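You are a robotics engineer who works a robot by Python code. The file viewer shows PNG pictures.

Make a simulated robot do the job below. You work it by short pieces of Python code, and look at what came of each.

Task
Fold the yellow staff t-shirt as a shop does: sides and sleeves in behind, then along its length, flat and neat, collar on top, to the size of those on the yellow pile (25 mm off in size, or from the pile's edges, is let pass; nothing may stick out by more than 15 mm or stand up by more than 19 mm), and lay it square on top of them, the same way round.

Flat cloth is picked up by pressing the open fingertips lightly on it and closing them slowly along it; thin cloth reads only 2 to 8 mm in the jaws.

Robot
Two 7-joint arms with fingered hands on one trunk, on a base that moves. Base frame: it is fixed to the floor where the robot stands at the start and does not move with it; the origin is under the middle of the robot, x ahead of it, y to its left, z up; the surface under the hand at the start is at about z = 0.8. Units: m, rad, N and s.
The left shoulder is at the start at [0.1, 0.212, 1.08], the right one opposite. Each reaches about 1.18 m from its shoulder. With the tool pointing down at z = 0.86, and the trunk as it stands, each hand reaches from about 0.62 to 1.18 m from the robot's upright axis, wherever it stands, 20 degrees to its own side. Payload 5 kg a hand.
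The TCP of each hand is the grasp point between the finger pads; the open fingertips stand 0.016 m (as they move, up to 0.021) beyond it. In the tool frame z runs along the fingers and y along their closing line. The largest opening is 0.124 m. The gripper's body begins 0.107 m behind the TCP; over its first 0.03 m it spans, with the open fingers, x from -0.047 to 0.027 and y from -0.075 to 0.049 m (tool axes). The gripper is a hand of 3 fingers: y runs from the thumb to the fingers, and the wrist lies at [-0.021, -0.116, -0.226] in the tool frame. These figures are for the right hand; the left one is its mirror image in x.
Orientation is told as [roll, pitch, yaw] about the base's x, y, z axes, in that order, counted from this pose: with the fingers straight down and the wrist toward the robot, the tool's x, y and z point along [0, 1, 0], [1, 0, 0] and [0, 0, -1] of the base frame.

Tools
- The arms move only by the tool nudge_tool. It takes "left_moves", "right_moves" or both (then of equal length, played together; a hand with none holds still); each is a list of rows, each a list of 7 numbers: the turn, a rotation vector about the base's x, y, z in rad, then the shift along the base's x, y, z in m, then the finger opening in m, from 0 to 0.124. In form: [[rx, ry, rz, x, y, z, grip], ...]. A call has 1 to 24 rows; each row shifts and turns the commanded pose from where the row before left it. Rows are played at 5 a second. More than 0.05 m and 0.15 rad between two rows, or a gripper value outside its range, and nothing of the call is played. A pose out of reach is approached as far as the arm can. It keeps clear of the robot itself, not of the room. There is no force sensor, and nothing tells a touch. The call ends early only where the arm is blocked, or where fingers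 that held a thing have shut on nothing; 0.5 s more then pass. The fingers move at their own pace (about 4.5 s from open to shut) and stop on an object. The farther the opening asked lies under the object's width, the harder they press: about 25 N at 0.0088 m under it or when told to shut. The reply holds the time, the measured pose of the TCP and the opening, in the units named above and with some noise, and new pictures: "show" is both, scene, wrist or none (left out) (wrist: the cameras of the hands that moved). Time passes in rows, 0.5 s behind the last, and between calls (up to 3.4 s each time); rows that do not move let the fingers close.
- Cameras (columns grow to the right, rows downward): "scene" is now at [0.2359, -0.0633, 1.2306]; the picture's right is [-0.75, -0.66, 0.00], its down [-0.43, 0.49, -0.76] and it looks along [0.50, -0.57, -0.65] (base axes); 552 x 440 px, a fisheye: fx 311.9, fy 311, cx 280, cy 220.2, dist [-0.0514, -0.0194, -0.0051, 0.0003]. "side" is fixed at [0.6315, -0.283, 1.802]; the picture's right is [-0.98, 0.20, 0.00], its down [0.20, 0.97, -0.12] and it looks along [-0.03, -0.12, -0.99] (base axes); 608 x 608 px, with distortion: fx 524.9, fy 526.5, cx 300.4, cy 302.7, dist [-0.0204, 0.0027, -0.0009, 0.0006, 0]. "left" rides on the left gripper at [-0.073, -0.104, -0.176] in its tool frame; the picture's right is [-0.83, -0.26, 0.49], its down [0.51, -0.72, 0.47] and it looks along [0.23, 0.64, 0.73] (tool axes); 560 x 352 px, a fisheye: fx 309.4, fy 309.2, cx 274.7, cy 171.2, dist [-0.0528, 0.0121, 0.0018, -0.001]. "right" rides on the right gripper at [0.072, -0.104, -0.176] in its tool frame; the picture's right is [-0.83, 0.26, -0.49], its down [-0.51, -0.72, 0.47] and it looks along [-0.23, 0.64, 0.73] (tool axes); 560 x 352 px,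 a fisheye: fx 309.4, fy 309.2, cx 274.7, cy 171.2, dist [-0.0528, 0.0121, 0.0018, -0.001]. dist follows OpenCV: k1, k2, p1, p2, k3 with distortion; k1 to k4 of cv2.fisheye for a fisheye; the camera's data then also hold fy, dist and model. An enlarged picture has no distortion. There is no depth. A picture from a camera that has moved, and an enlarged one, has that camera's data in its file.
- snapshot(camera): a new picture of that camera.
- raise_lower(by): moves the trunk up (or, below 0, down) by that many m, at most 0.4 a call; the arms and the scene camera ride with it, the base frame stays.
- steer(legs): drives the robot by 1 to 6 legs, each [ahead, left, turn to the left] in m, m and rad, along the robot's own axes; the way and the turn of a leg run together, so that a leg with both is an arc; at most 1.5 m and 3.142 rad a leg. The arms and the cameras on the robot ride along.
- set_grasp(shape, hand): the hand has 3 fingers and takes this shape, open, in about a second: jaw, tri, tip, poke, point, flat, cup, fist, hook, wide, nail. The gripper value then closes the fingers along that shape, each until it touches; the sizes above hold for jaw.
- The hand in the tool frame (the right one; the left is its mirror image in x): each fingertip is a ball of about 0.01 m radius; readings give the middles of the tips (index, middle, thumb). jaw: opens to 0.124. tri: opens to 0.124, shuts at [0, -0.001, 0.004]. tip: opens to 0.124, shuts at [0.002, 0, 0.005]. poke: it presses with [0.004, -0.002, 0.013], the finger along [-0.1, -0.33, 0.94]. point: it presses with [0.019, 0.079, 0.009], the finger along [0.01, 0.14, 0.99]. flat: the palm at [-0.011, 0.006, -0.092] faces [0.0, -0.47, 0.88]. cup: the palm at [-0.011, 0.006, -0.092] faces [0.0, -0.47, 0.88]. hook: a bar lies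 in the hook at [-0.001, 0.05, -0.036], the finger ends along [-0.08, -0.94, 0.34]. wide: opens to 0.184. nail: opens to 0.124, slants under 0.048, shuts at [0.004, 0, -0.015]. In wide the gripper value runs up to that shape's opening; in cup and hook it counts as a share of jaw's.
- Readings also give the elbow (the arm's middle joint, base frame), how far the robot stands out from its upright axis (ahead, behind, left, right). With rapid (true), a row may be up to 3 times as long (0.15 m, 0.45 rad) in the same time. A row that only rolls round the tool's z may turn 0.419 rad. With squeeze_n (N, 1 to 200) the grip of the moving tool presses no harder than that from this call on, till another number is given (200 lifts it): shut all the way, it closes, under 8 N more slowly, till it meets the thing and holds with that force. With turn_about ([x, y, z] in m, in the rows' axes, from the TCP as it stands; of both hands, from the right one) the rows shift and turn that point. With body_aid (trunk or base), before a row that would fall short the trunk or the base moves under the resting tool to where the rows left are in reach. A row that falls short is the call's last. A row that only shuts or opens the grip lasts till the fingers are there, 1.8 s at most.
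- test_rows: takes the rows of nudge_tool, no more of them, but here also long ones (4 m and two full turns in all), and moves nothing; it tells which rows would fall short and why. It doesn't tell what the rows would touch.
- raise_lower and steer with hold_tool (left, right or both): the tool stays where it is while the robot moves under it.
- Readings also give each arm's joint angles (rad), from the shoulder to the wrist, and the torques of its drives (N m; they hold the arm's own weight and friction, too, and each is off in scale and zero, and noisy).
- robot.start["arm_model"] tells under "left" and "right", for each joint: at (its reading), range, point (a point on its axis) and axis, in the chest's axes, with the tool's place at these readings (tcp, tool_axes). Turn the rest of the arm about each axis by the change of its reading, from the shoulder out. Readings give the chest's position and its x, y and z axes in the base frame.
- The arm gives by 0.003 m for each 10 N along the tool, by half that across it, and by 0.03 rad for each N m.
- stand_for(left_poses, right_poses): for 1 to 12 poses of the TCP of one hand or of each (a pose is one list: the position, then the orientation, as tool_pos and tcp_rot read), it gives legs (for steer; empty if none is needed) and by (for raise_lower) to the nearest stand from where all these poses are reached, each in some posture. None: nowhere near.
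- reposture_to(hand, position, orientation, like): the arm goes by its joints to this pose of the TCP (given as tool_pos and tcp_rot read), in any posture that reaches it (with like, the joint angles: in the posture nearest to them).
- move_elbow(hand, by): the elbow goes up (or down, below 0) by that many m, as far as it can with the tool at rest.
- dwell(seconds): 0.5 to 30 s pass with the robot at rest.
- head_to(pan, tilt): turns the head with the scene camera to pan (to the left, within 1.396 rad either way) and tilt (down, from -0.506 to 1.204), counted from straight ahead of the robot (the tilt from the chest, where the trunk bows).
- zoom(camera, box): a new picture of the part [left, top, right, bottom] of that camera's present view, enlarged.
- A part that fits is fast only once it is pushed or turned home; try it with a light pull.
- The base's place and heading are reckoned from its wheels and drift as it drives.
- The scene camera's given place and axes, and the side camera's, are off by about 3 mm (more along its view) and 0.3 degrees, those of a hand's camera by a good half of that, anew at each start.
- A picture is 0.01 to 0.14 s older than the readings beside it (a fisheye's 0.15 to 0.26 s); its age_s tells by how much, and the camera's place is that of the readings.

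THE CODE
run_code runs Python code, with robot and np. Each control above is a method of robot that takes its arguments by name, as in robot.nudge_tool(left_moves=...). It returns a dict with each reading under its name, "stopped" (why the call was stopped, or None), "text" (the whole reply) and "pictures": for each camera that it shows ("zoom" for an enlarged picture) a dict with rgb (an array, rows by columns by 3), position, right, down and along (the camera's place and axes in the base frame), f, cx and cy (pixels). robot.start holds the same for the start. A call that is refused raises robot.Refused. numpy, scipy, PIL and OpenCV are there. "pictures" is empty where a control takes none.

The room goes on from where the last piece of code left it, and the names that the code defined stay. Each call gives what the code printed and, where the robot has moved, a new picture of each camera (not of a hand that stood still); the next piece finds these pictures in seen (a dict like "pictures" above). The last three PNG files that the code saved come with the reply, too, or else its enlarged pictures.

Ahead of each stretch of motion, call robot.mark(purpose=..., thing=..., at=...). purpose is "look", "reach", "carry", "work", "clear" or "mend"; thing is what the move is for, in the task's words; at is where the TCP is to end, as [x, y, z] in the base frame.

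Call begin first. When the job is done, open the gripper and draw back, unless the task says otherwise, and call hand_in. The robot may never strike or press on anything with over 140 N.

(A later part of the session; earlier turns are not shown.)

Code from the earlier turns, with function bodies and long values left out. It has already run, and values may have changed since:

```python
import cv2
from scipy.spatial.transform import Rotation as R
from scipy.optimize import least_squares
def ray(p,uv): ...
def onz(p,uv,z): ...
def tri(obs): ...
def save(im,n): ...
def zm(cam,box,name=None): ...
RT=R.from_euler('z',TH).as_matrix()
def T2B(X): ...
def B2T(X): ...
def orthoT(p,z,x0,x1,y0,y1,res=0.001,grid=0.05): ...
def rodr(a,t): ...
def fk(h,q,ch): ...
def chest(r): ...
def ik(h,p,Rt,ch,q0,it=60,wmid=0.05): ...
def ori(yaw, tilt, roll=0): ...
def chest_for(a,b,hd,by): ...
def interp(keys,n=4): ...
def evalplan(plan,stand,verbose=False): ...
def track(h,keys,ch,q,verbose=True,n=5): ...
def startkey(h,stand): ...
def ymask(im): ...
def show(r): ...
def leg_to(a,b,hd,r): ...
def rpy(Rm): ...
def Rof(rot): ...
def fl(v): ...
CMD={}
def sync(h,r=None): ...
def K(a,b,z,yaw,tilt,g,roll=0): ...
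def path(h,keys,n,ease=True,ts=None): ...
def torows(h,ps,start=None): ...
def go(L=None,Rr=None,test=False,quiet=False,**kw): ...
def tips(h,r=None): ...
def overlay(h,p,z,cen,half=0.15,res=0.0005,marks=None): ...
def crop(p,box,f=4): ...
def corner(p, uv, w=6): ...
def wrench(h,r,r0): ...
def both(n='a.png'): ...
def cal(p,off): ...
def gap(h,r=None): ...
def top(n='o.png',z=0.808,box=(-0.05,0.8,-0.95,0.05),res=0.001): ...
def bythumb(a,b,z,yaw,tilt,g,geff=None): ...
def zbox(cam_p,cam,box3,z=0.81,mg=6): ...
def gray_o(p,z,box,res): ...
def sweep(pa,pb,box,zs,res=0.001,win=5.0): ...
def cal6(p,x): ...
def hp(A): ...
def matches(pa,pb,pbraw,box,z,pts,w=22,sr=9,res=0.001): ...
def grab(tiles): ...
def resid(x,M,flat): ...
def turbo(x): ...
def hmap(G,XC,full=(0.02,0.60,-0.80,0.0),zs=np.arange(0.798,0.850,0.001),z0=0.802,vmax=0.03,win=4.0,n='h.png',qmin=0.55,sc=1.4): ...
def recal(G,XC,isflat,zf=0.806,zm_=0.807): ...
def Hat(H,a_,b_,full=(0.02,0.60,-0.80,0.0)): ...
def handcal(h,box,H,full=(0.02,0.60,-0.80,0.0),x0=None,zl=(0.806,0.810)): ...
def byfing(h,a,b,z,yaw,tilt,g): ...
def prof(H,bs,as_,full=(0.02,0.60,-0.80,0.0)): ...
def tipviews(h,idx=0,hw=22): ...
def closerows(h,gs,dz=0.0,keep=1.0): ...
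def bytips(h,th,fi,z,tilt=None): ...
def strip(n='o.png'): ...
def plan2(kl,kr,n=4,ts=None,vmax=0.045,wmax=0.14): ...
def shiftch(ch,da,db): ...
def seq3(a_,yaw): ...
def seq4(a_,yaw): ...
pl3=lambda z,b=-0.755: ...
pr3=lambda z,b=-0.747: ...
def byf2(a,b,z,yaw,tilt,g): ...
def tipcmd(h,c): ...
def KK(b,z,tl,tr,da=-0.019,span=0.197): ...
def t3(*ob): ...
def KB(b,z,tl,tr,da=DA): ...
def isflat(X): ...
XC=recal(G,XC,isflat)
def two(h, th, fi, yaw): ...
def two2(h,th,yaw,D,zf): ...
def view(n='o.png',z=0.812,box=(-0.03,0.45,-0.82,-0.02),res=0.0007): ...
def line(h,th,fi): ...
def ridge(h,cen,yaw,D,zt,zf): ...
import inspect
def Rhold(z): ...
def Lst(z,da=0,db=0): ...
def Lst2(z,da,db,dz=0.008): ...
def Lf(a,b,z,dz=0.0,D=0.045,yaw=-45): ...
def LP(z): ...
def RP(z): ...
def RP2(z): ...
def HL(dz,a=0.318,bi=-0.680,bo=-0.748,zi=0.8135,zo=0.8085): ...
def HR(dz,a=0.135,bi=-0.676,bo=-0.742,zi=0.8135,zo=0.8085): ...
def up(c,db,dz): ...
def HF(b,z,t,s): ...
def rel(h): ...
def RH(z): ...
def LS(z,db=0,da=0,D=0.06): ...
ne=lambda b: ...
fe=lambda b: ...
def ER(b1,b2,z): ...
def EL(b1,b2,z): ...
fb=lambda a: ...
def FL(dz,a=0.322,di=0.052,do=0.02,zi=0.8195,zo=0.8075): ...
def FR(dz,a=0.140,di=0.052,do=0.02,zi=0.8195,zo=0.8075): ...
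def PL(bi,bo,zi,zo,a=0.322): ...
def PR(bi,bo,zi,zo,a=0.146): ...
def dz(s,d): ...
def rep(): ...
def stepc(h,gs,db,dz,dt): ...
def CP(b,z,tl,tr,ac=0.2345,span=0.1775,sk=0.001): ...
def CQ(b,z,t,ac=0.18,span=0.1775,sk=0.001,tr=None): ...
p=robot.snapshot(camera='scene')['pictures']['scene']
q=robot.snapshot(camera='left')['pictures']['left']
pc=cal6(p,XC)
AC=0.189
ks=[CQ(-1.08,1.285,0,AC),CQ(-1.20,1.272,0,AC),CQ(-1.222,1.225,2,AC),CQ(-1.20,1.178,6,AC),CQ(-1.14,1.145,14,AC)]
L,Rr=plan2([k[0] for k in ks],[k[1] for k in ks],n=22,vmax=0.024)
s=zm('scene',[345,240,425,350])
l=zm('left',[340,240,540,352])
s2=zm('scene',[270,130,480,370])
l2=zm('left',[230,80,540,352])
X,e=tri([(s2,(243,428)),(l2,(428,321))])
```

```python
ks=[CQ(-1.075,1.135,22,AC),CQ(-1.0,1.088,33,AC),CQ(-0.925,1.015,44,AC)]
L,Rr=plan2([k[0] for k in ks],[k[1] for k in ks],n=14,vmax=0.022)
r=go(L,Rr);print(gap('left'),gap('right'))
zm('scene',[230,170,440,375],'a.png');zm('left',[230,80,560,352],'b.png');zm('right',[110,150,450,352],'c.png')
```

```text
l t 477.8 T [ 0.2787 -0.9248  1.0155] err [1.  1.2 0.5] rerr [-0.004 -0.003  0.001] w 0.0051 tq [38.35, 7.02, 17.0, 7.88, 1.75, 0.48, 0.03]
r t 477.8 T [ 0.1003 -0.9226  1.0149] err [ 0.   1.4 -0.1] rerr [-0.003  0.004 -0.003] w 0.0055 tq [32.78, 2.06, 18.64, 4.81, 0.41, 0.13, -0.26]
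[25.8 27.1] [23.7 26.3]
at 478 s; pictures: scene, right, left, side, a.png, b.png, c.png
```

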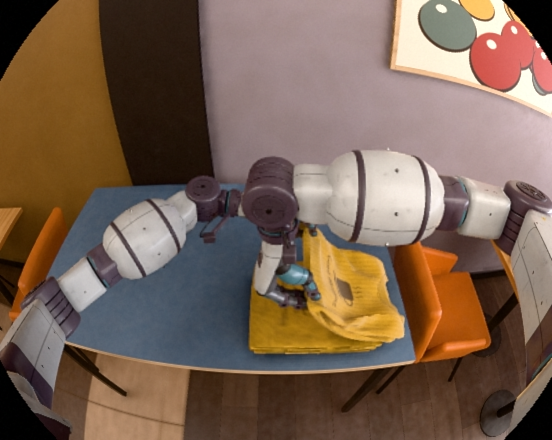

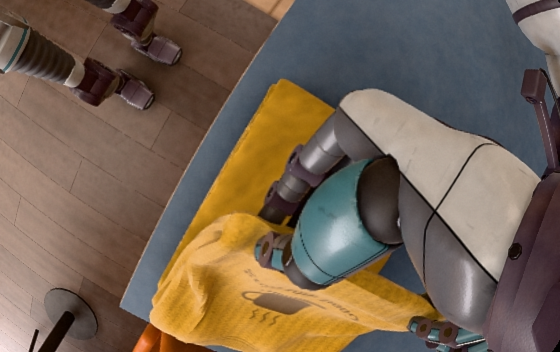

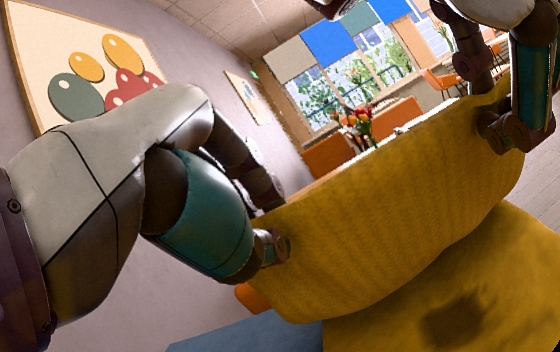

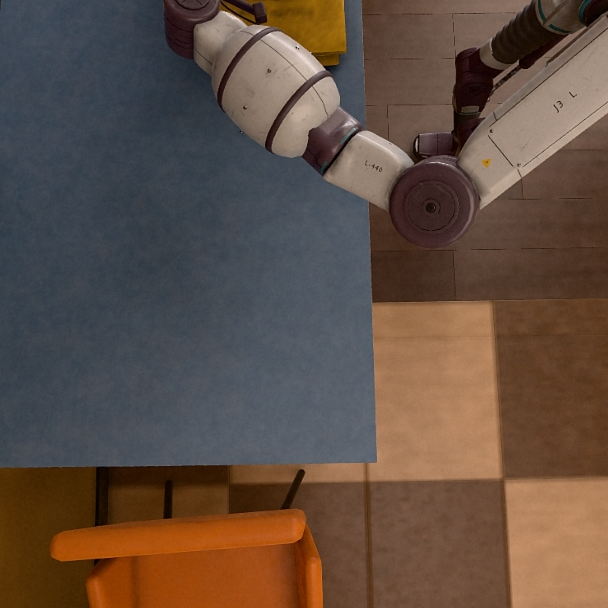

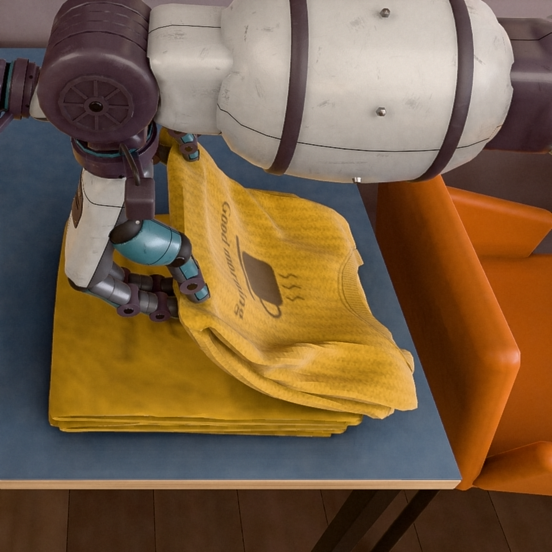

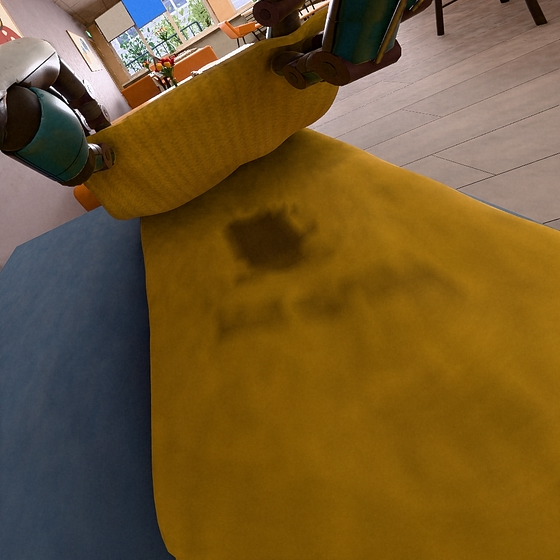

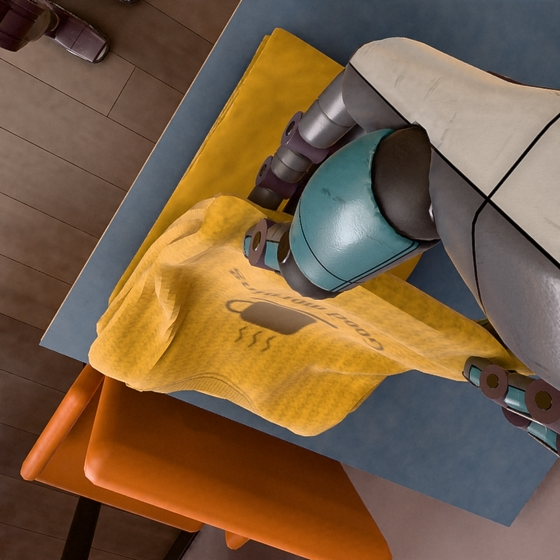

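```python
ps=zm('scene',[290,225,420,360]);pr=zm('right',[130,190,450,352])
box=(-0.02,0.40,-1.24,-0.85)
save(np.hstack([orthoT(cal6(ps,XC),0.878,*box,0.0007),orthoT(pr,0.878,*box,0.0007)]),'a.png')
save(ps['rgb'],'b.png');zm('right',[135,200,290,352],'c.png')
```

```text
at 478 s; pictures: a.png, b.png, c.png
```

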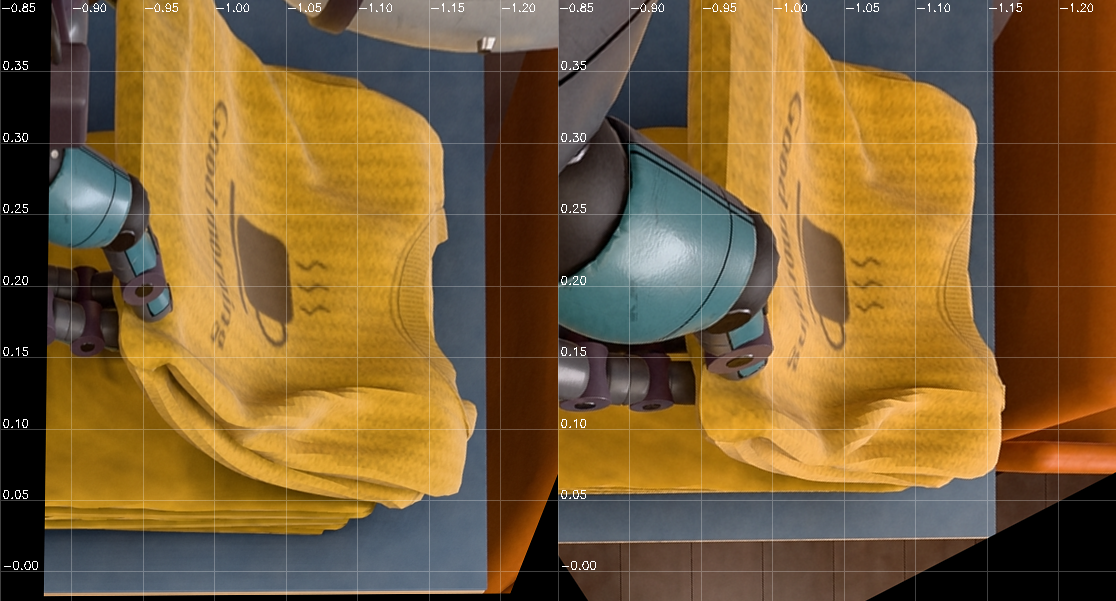

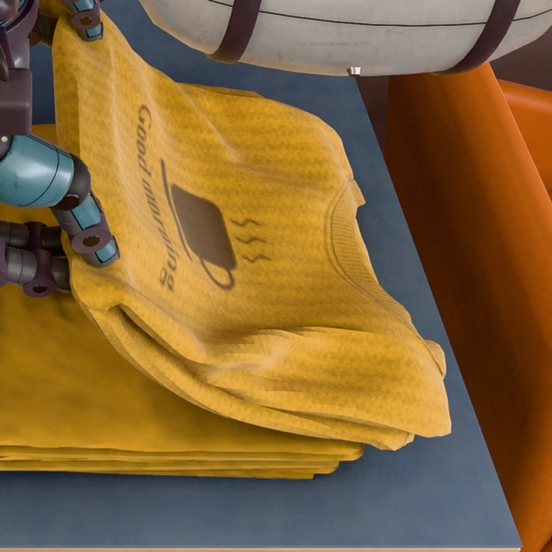

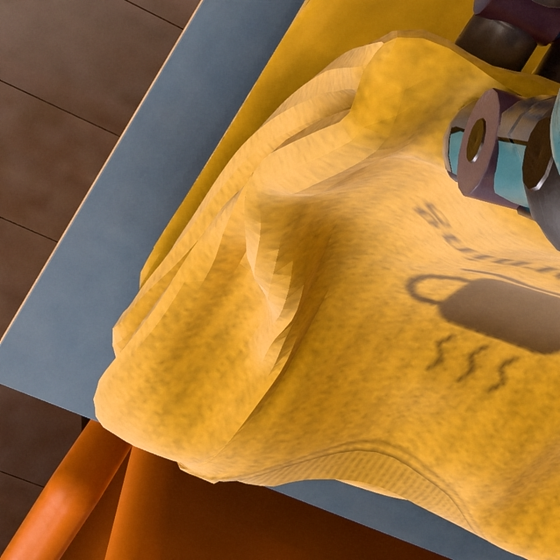

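```python
ks=[CQ(-0.885,0.99,48,0.170),CQ(-0.848,0.955,53,0.165)]
L,Rr=plan2([k[0] for k in ks],[k[1] for k in ks],n=8,vmax=0.018)
r=go(L,Rr);print(gap('left'),gap('right'))
ps=zm('scene',[240,215,420,370]);pr=zm('right',[130,170,450,352])
box=(-0.02,0.40,-1.22,-0.78)
save(np.hstack([orthoT(cal6(ps,XC),0.878,*box,0.0007),orthoT(pr,0.878,*box,0.0007)]),'a.png')
save(ps['rgb'],'b.png');zm('left',[230,130,560,352],'c.png')
```

```text
l t 480.5 T [ 0.2538 -0.8485  0.9554] err [0.  0.5 0.4] rerr [-0.004  0.    -0.001] w 0.0051 tq [33.8, 11.19, 14.78, 9.17, 1.87, 0.06, 0.03]
r t 480.5 T [ 0.0758 -0.846   0.9548] err [-0.5  1.  -0.2] rerr [ 0.     0.002 -0.   ] w 0.0055 tq [33.23, -0.88, 18.18, 6.0, 0.48, -0.07, -0.25]
[25.8 27.1] [23.7 26.3]
at 481 s; pictures: scene, right, left, side, a.png, b.png, c.png
```

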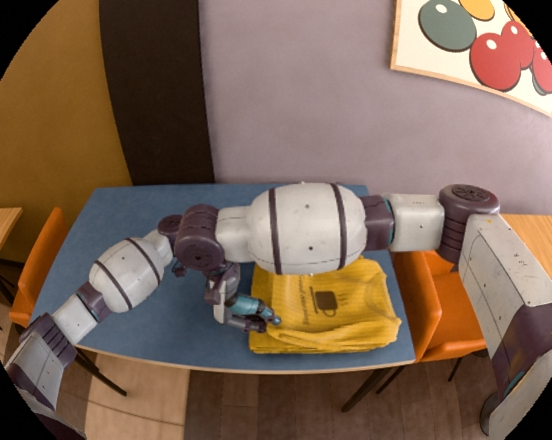

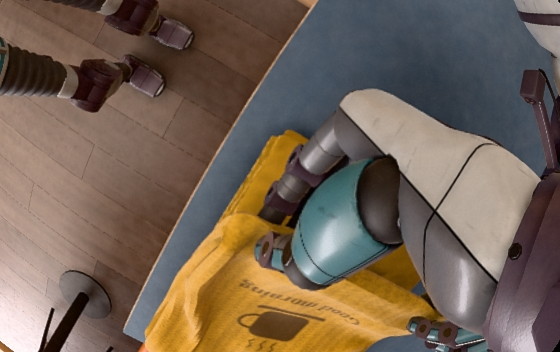

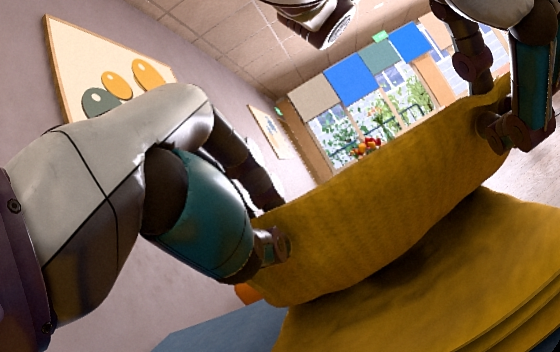

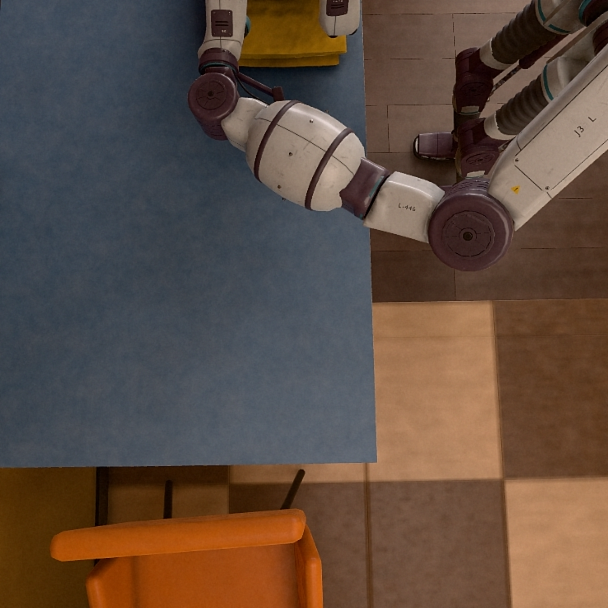

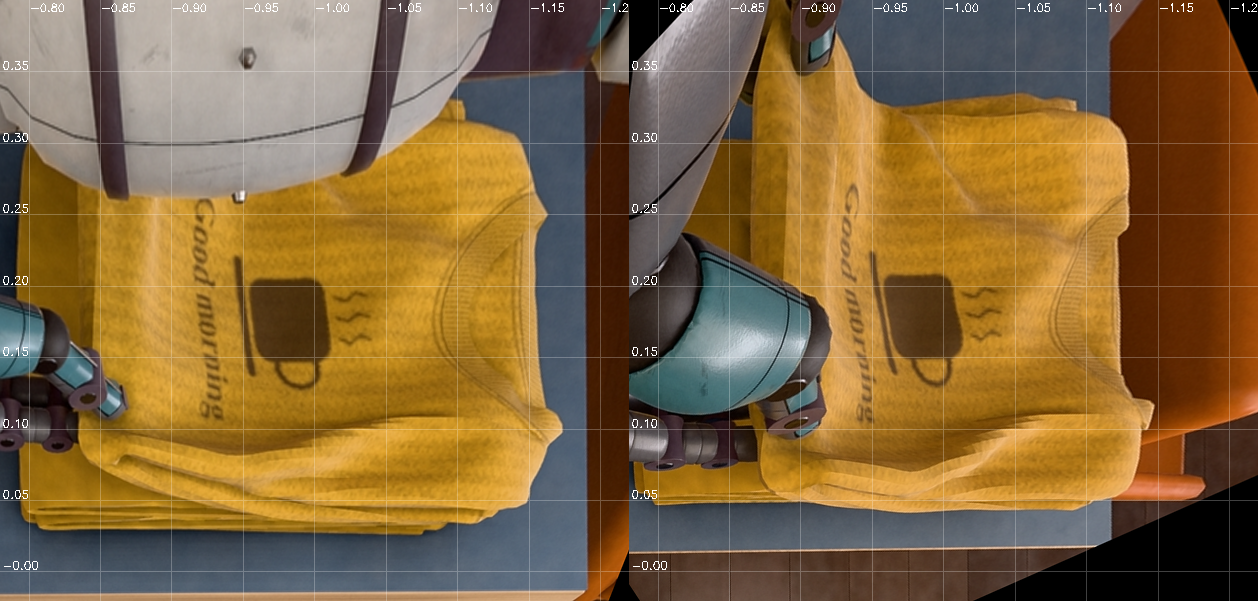

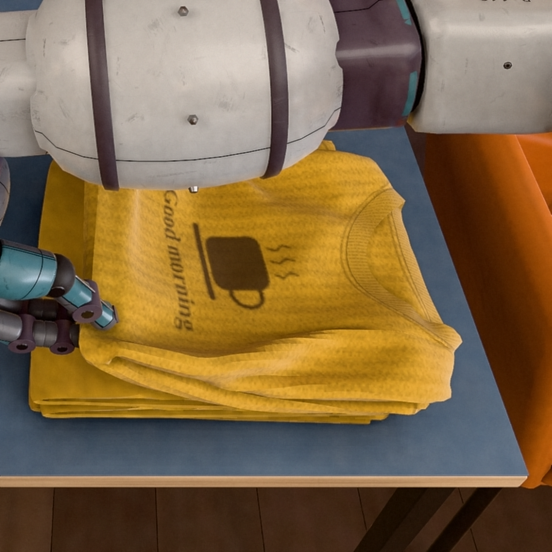

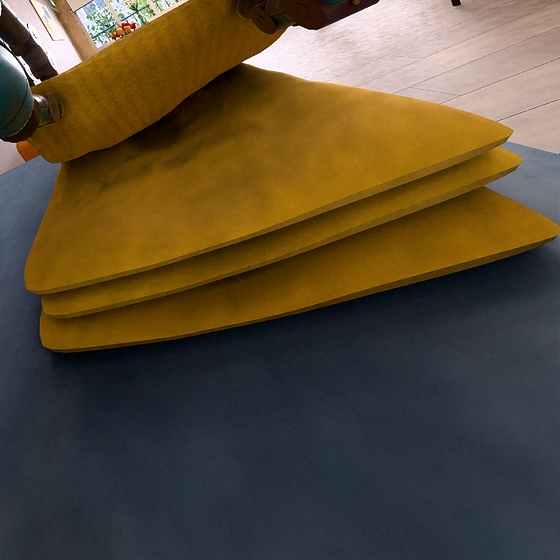

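```python
ks=[CQ(-0.815,0.915,57,0.175),CQ(-0.793,0.882,59,0.186)]
L,Rr=plan2([k[0] for k in ks],[k[1] for k in ks],n=8,vmax=0.016)
r=go(L,Rr);print(gap('left'),gap('right'),tips('left'),tips('right'))
ps=zm('scene',[225,215,420,370]);pr=zm('right',[130,170,450,352])
box=(-0.02,0.40,-1.20,-0.74)
save(np.hstack([orthoT(cal6(ps,XC),0.875,*box,0.0007),orthoT(pr,0.875,*box,0.0007)]),'a.png')
save(ps['rgb'],'b.png');zm('left',[200,80,560,352],'c.png')
```

```text
l t 486.7 T [ 0.2749 -0.7929  0.8821] err [0.2 1.1 0.1] rerr [ 0.002 -0.001  0.001] w 0.0051 tq [34.03, 12.16, 12.36, 10.29, 1.9, -0.08, 0.03]
r t 486.7 T [ 0.097  -0.7913  0.882 ] err [-0.3  0.7 -0. ] rerr [ 0.005  0.004 -0.002] w 0.0055 tq [34.37, -3.77, 18.16, 5.67, 0.45, -0.31, -0.22]
[25.8 27.1] [23.7 26.3] [[ 0.2656 -0.8053  0.8917]
 [ 0.2906 -0.8049  0.8903]
 [ 0.2755 -0.7902  0.8733]] [[ 0.088  -0.7895  0.8693]
 [ 0.1111 -0.7885  0.8702]
 [ 0.0965 -0.7985  0.8896]]
at 487 s; pictures: scene, right, left, side, a.png, b.png, c.png
```

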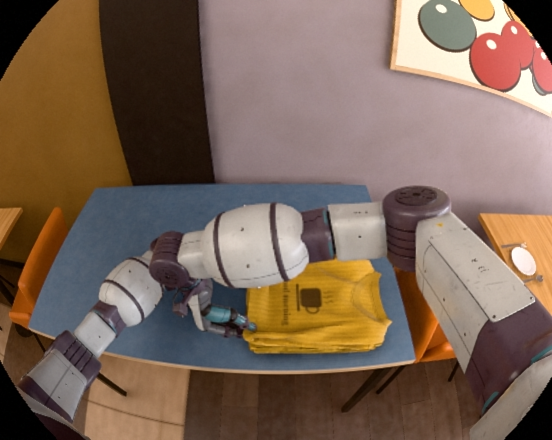

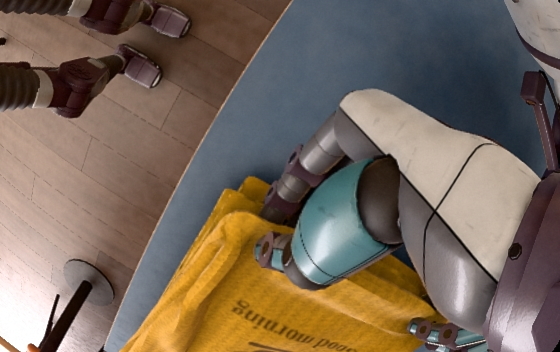

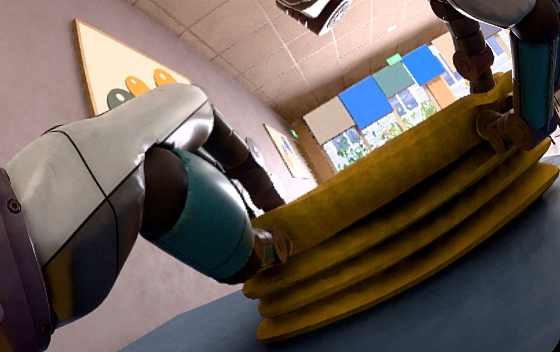

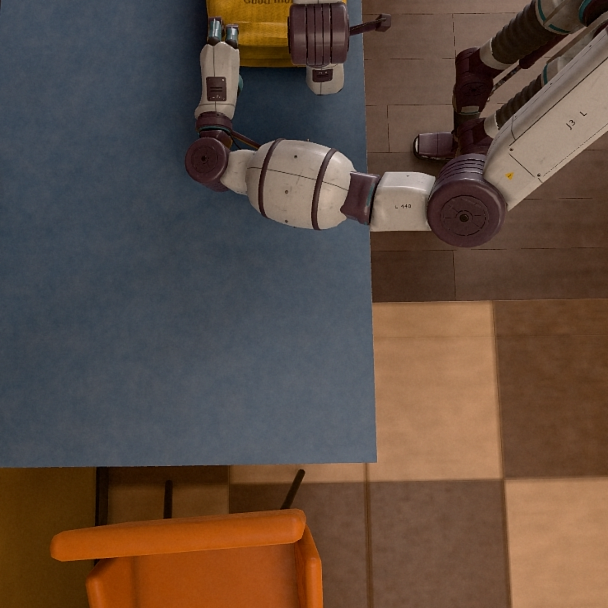

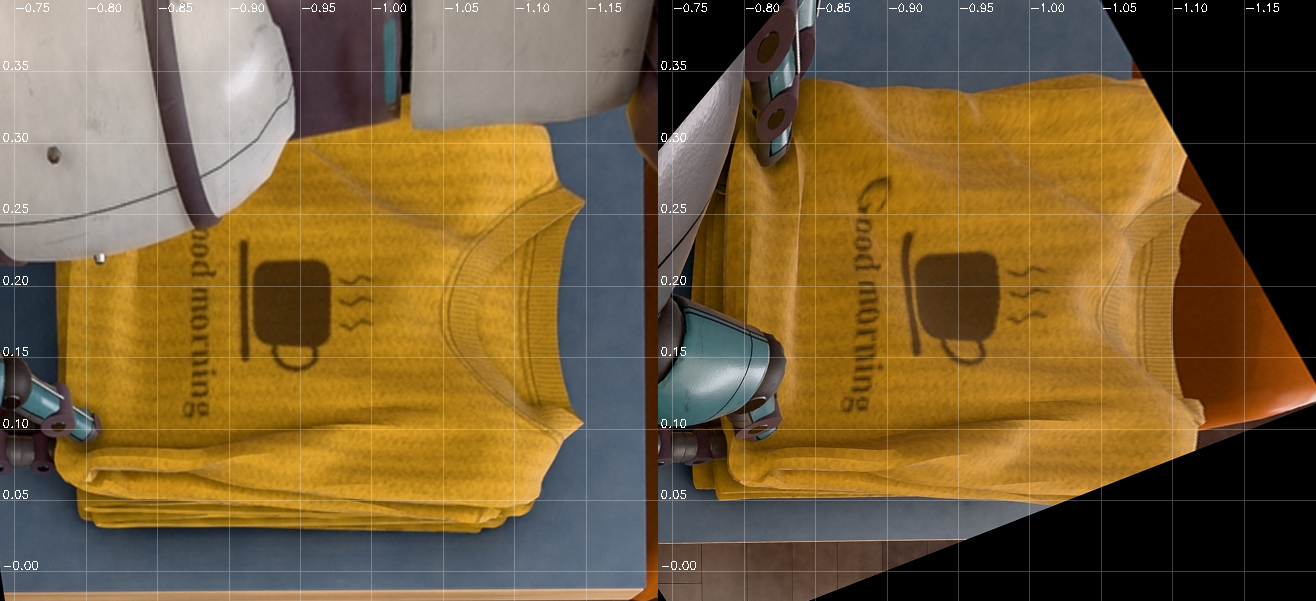

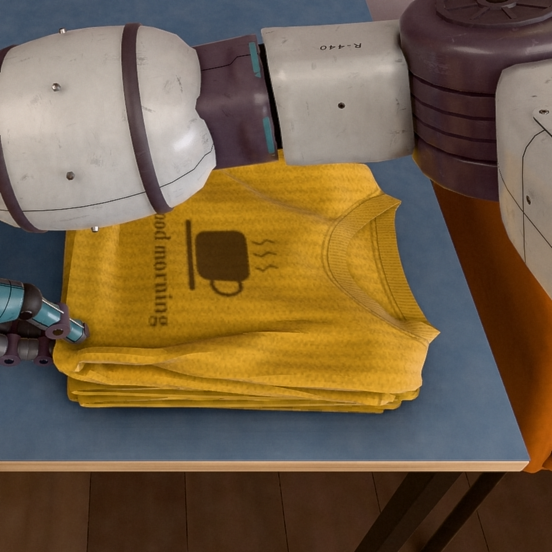

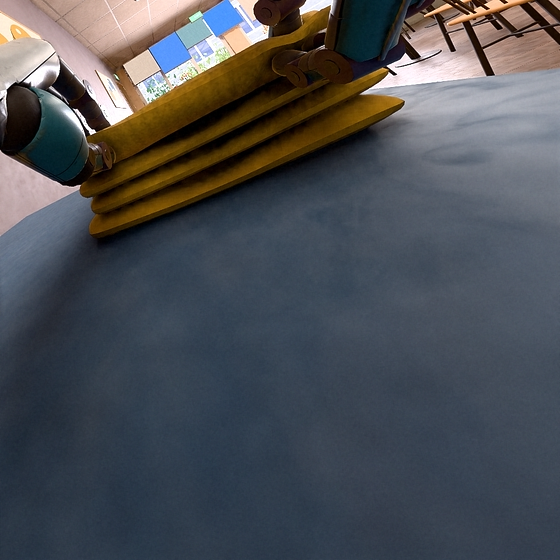

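```python
robot.mark(purpose='clear',thing='folded yellow t-shirt on the pile',at=fl(T2B([0.10,-0.70,0.92])))
def rel2(h):
    c=CMD[h];out=[]
    for db,dz,g in[(0,0,0.008),(0,0.001,0.014),(-0.001,0.003,0.02),(0.001,0.004,0.026),(0.006,0.005,0.03),(0.016,0.005,0.03),(0.03,0.006,0.03),(0.046,0.009,0.03),(0.058,0.014,0.03)]:
        p=c.copy();p[1]+=db;p[2]+=dz;p[6]=g;out.append(p)
    return out
r=go(rel2('left'),rel2('right'))
ps=zm('scene',[225,215,420,370],'b.png');zm('left',[200,60,560,352],'c.png');zm('right',[130,170,450,352],'a.png')
```

```text
l t 489.8 T [ 0.2743 -0.7348  0.8953] err [-0.5  1.2 -0.7] rerr [ 0.002 -0.001  0.001] w 0.0308 tq [33.06, 14.64, 12.57, 9.85, 2.07, -0.31, -0.02]
r t 489.8 T [ 0.0974 -0.7329  0.8959] err [ 0.2  1.1 -0.1] rerr [ 0.005  0.003 -0.002] w 0.0296 tq [35.18, -4.01, 18.12, 5.2, 0.44, -0.43, -0.26]
at 490 s; pictures: scene, right, left, side, b.png, c.png, a.png
```

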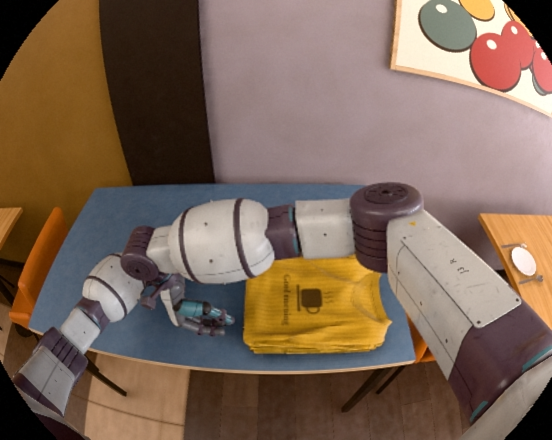

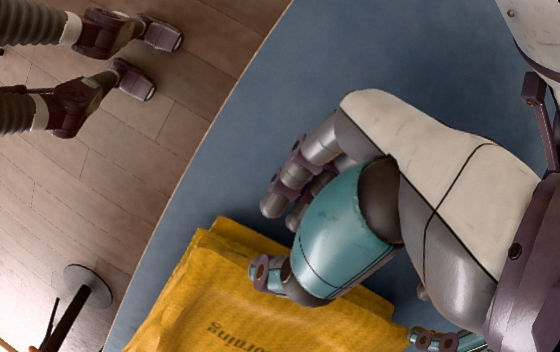

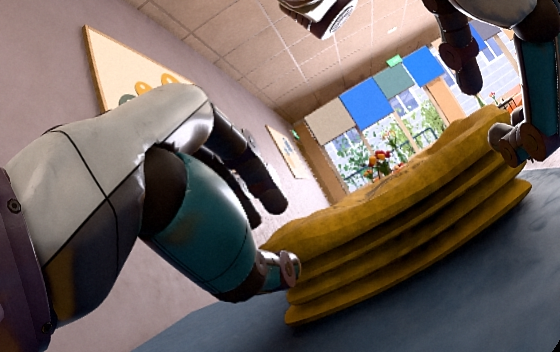

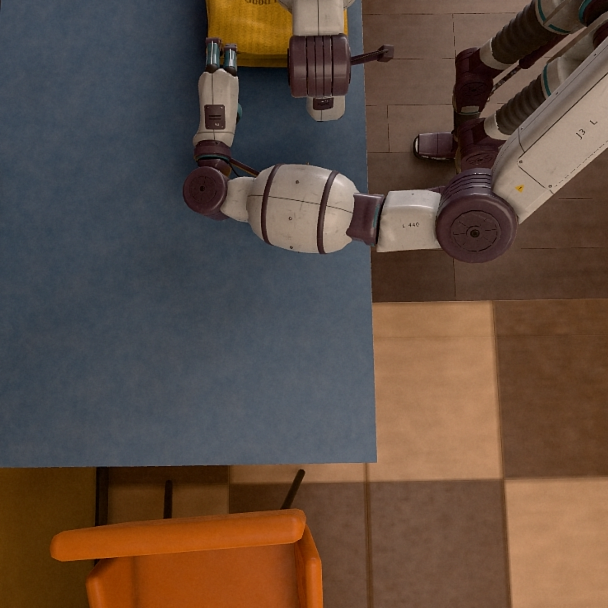

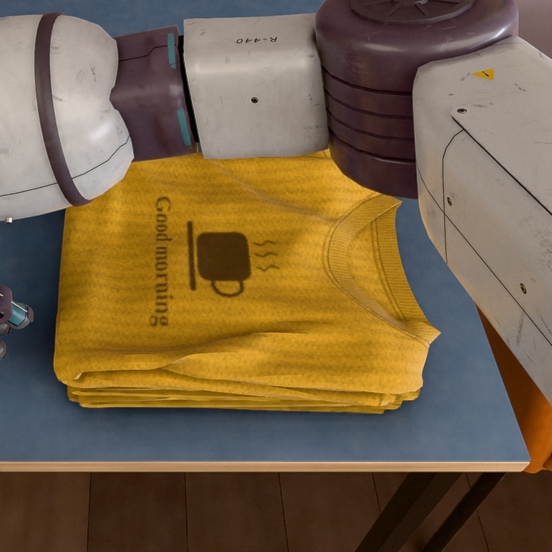

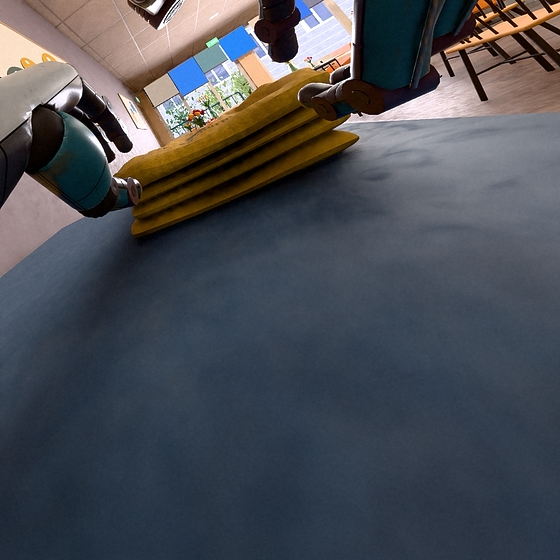

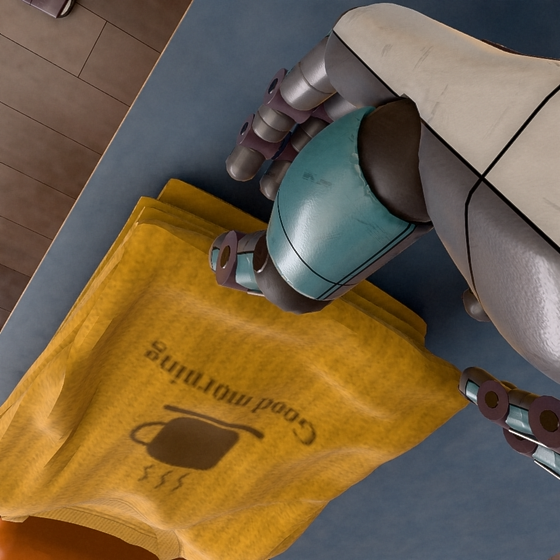

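```python
robot.mark(purpose='reach',thing='folded yellow t-shirt: smooth its near side',at=fl(T2B([0.2,-1.17,0.985])))
kl=[K(0.272,-0.715,0.925,-88,48,0.03),K(0.255,-0.715,0.965,-72,25,0.03),K(0.235,-0.74,0.985,-55,8,0.03),K(0.22,-0.755,0.985,-45,0,0.03)]
kr=[K(0.098,-0.73,0.94,89,-50,0.03),K(0.12,-0.83,0.995,78,-28,0.03),K(0.17,-1.03,1.0,58,-8,0.03),K(0.20,-1.17,0.985,45,0,0.03)]
L,Rr=plan2(kl,kr,n=14,ts=[0,0.17,0.45,0.75,1])
t=go(L,Rr,test=True)
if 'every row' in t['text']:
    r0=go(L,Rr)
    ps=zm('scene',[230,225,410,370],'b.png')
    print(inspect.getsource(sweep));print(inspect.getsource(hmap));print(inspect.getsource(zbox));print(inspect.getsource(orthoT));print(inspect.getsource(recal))
```

```text
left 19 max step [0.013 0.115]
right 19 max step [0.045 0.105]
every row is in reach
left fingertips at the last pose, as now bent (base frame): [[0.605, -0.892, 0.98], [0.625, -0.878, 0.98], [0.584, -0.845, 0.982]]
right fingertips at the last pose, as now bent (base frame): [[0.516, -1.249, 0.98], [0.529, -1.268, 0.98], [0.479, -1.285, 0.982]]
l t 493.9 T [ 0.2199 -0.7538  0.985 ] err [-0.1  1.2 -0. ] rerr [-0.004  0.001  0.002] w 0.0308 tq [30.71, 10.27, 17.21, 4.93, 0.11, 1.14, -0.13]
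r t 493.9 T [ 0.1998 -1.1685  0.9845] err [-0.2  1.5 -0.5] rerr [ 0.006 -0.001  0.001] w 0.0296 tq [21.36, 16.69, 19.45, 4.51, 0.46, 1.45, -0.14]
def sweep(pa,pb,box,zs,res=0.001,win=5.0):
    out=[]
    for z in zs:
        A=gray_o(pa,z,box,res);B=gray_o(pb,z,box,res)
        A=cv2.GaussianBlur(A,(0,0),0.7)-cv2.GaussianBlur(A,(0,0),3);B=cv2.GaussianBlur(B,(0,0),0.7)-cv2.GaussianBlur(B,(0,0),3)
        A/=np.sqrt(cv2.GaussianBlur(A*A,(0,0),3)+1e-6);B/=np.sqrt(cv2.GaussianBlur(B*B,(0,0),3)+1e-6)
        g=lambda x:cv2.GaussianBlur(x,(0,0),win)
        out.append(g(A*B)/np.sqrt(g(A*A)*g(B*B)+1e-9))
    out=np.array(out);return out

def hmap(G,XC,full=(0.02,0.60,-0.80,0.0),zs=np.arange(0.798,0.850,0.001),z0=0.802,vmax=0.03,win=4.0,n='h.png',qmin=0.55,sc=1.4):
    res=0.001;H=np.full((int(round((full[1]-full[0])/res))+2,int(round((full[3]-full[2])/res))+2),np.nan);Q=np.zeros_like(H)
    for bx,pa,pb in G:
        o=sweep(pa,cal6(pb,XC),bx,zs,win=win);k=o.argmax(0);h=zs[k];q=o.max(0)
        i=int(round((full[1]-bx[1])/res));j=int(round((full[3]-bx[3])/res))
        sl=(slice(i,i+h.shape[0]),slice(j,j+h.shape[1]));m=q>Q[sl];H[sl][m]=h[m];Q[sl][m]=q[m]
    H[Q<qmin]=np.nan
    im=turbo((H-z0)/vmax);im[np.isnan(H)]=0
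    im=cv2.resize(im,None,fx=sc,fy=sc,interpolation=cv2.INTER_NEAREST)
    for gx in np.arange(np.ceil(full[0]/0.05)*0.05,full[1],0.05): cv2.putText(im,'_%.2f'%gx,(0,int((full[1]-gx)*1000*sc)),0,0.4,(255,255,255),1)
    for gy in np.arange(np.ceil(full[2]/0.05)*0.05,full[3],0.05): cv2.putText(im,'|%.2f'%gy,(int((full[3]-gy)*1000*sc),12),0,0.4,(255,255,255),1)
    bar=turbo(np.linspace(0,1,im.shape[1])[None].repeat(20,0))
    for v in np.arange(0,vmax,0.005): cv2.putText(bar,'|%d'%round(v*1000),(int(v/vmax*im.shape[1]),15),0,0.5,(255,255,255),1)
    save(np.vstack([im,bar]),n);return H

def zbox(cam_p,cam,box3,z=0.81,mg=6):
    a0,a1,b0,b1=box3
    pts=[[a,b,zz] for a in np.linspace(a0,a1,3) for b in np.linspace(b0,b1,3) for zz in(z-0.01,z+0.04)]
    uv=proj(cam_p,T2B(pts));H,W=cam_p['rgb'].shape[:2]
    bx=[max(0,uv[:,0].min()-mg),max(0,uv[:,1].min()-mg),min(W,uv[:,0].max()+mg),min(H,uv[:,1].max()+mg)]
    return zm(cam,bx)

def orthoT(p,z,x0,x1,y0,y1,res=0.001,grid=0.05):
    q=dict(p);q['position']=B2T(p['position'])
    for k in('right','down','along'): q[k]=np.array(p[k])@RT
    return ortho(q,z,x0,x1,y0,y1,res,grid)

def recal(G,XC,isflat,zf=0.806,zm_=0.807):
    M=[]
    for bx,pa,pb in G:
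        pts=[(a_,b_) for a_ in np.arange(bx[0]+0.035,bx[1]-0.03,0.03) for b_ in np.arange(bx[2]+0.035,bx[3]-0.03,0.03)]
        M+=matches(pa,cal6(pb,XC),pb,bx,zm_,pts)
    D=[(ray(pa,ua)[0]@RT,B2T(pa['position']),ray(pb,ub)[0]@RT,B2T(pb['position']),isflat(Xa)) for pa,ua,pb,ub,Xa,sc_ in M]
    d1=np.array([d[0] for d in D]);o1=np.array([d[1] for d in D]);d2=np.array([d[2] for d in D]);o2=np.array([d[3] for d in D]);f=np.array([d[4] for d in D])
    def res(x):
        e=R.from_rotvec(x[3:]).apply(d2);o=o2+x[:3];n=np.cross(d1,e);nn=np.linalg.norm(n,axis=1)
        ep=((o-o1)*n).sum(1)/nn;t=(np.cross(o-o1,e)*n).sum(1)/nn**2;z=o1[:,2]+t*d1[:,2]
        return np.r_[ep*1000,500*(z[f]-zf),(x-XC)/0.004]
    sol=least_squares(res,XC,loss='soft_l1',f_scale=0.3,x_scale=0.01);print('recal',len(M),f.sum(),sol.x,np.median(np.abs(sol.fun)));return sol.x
at 494 s; pictures: scene, right, left, side, b.png
```

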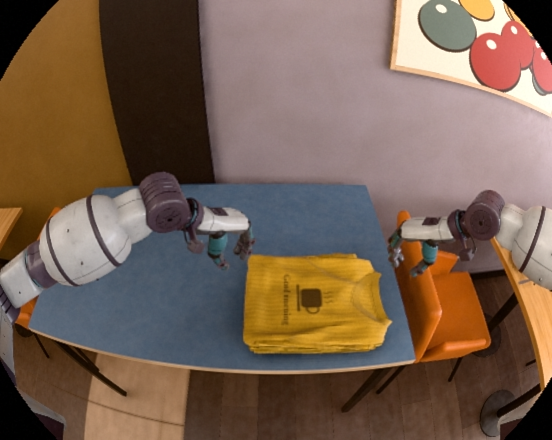

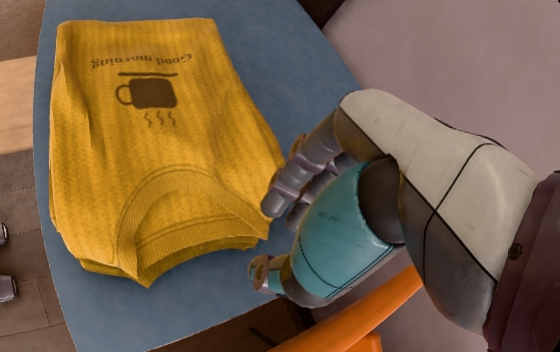

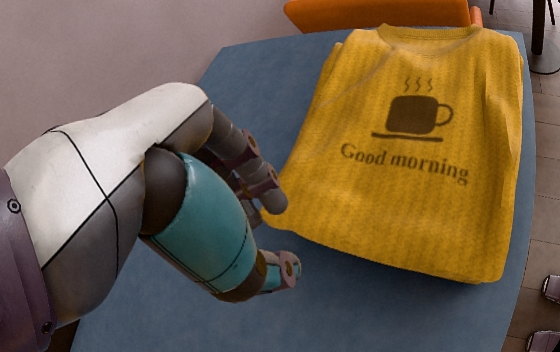

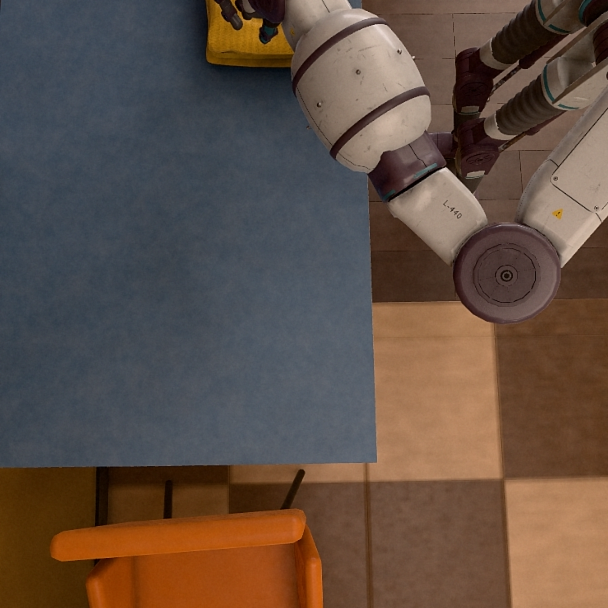

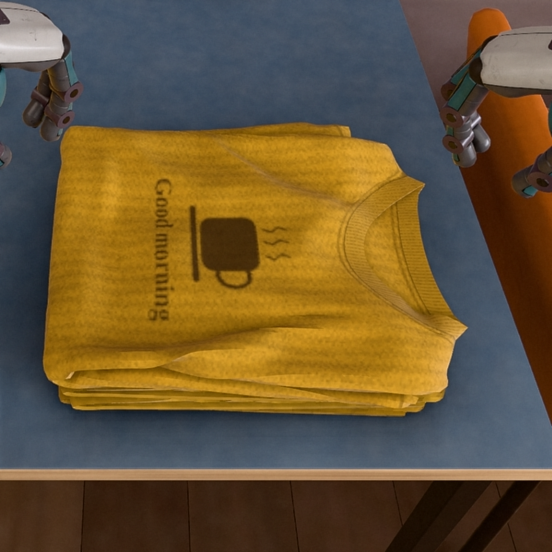

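```python
def shots(box=(0.02,0.37,-1.17,-0.76),cams=('scene','left','right')):
    S={}
    for c in cams:
        p=robot.snapshot(camera=c)['pictures'][c];S[c]=zbox(p,c,box,z=0.865)
    return S
S=shots()
box=(0.0,0.38,-1.19,-0.75)
save(np.hstack([orthoT(cal6(S['scene'],XC),0.878,*box,0.0008),orthoT(S['left'],0.878,*box,0.0008),orthoT(S['right'],0.878,*box,0.0008)]),'a.png')
```

```text
at 494 s; pictures: a.png
```

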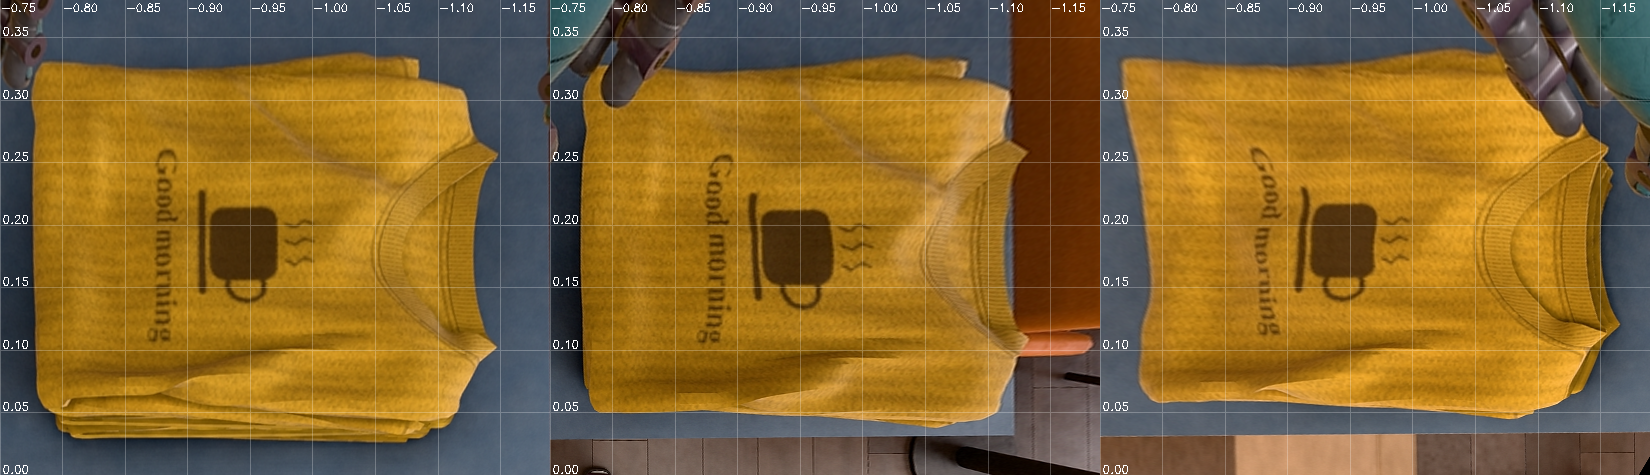

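```python
def calib(S,X0=None,z=0.878,box=(0.02,0.36,-1.16,-0.77),sr=14,w=14):
    X0=X0 or {'left':np.zeros(6),'right':np.zeros(6)}
    sc=cal6(S['scene'],XC);cams=[c for c in('left','right') if c in S]
    pts=[(a_,b_) for a_ in np.arange(0.07,0.32,0.015) for b_ in np.arange(-1.11,-0.79,0.015)]
    obs={}
    for c in cams:
        for pa,ua,pb,ub,Xa,q in matches(sc,cal6(S[c],X0[c]),S[c],box,z,pts,w=w,sr=sr):
            if q>0.55: obs.setdefault(tuple(np.round(Xa[:2],4)),{'scene':ua})[c]=ub
    keys=list(obs);n=len(keys)
    O={'scene':B2T(sc['position'])};D={};Mk={}
    for c in['scene']+cams:
        p=sc if c=='scene' else S[c]
        D[c]=np.array([ray(p,obs[k][c])[0]@RT if c in obs[k] else [0,0,-1.] for k in keys]);Mk[c]=np.array([c in obs[k] for k in keys]);O[c]=B2T(p['position'])
    def pts3(x):
        A=np.zeros((n,3,3));b=np.zeros((n,3));Ms={}
        for i,c in enumerate(['scene']+cams):
            d=D[c];o=O[c]
            if i: xx=x[6*i-6:6*i];d=R.from_rotvec(xx[3:]).apply(d);o=o+xx[:3]
            M=(np.eye(3)-d[:,:,None]*d[:,None,:])*Mk[c][:,None,None];A+=M;b+=M@o;Ms[c]=(M,o)
        X=np.linalg.solve(A,b[...,None])[...,0]
        return X,np.concatenate([np.einsum('nij,nj->ni',M,X-o).ravel() for M,o in Ms.values()])
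    pri=np.tile([0.003]*3+[0.004]*3,len(cams))
    f=lambda x:np.r_[pts3(x)[1]*1000/0.3,x/pri]
    x0=np.concatenate([X0[c] for c in cams])
    sol=least_squares(f,x0,loss='soft_l1',f_scale=2.0,x_scale=0.003);sol=least_squares(f,sol.x,loss='cauchy',f_scale=1.5,x_scale=0.003)
    print(n,{c:int(Mk[c].sum()) for c in cams},np.round(sol.x,4),'med res mm',np.median(np.abs(pts3(sol.x)[1][pts3(sol.x)[1]!=0]))*1000)
    return {c:sol.x[6*i:6*i+6] for i,c in enumerate(cams)}
def showH(H,full,z0,vmax,sc=2.0,n='h.png'):
    im=turbo((H-z0)/vmax);im[np.isnan(H)]=0
    im=cv2.resize(im,None,fx=sc,fy=sc,interpolation=cv2.INTER_NEAREST)
    for gx in np.arange(np.ceil(full[0]/0.05)*0.05,full[1],0.05): cv2.putText(im,'_%.2f'%gx,(0,int((full[1]-gx)*1000*sc)),0,0.4,(255,255,255),1)
    for gy in np.arange(np.ceil(full[2]/0.05)*0.05,full[3],0.05): cv2.putText(im,'|%.2f'%gy,(int((full[3]-gy)*1000*sc),12),0,0.4,(255,255,255),1)
    bar=turbo(np.linspace(0,1,im.shape[1])[None].repeat(20,0))
    for v in np.arange(0,vmax,0.005): cv2.putText(bar,'|%d'%round(v*1000),(int(v/vmax*im.shape[1]),15),0,0.5,(255,255,255),1)
    save(np.vstack([im,bar]),n)
FULL=(0.01,0.37,-1.17,-0.75)
def hm3(S,XH,full=FULL,zs=np.arange(0.845,0.925,0.001),win=3.5,qmin=0.5):
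    P={'scene':cal6(S['scene'],XC),**{c:cal6(S[c],XH[c]) for c in XH}}
    prs=[('scene',c) for c in XH]+([('left','right')] if len(XH)==2 else [])
    V=np.array([sweep(P[a],P[b],full,zs,win=win) for a,b in prs])
    Vs=np.sort(V,0)[::-1]
    o=Vs[0]*0.5+Vs[min(1,len(prs)-1)]*0.5
    k=o.argmax(0);H=zs[k];q=o.max(0);H[q<qmin]=np.nan
    return H,q,P
XH=calib(S);XH=calib(S,XH,sr=12)
H,q,P=hm3(S,XH);showH(H,FULL,0.853,0.06)
```

```text
316 {'left': 281, 'right': 273} [-0.3402 -0.1321  0.3841  0.     -0.     -0.     -0.3199  0.3289  0.3847
  0.      0.     -0.    ] med res mm 0.00010432382270495665
7 {'left': 6, 'right': 1} [-0.1072 -0.1919  0.0001  0.0017  0.0009  0.0049 -0.     -0.     -0.
  0.0019 -0.0043  0.0021] med res mm 0.029687502191289017
at 494 s; pictures: h.png
```

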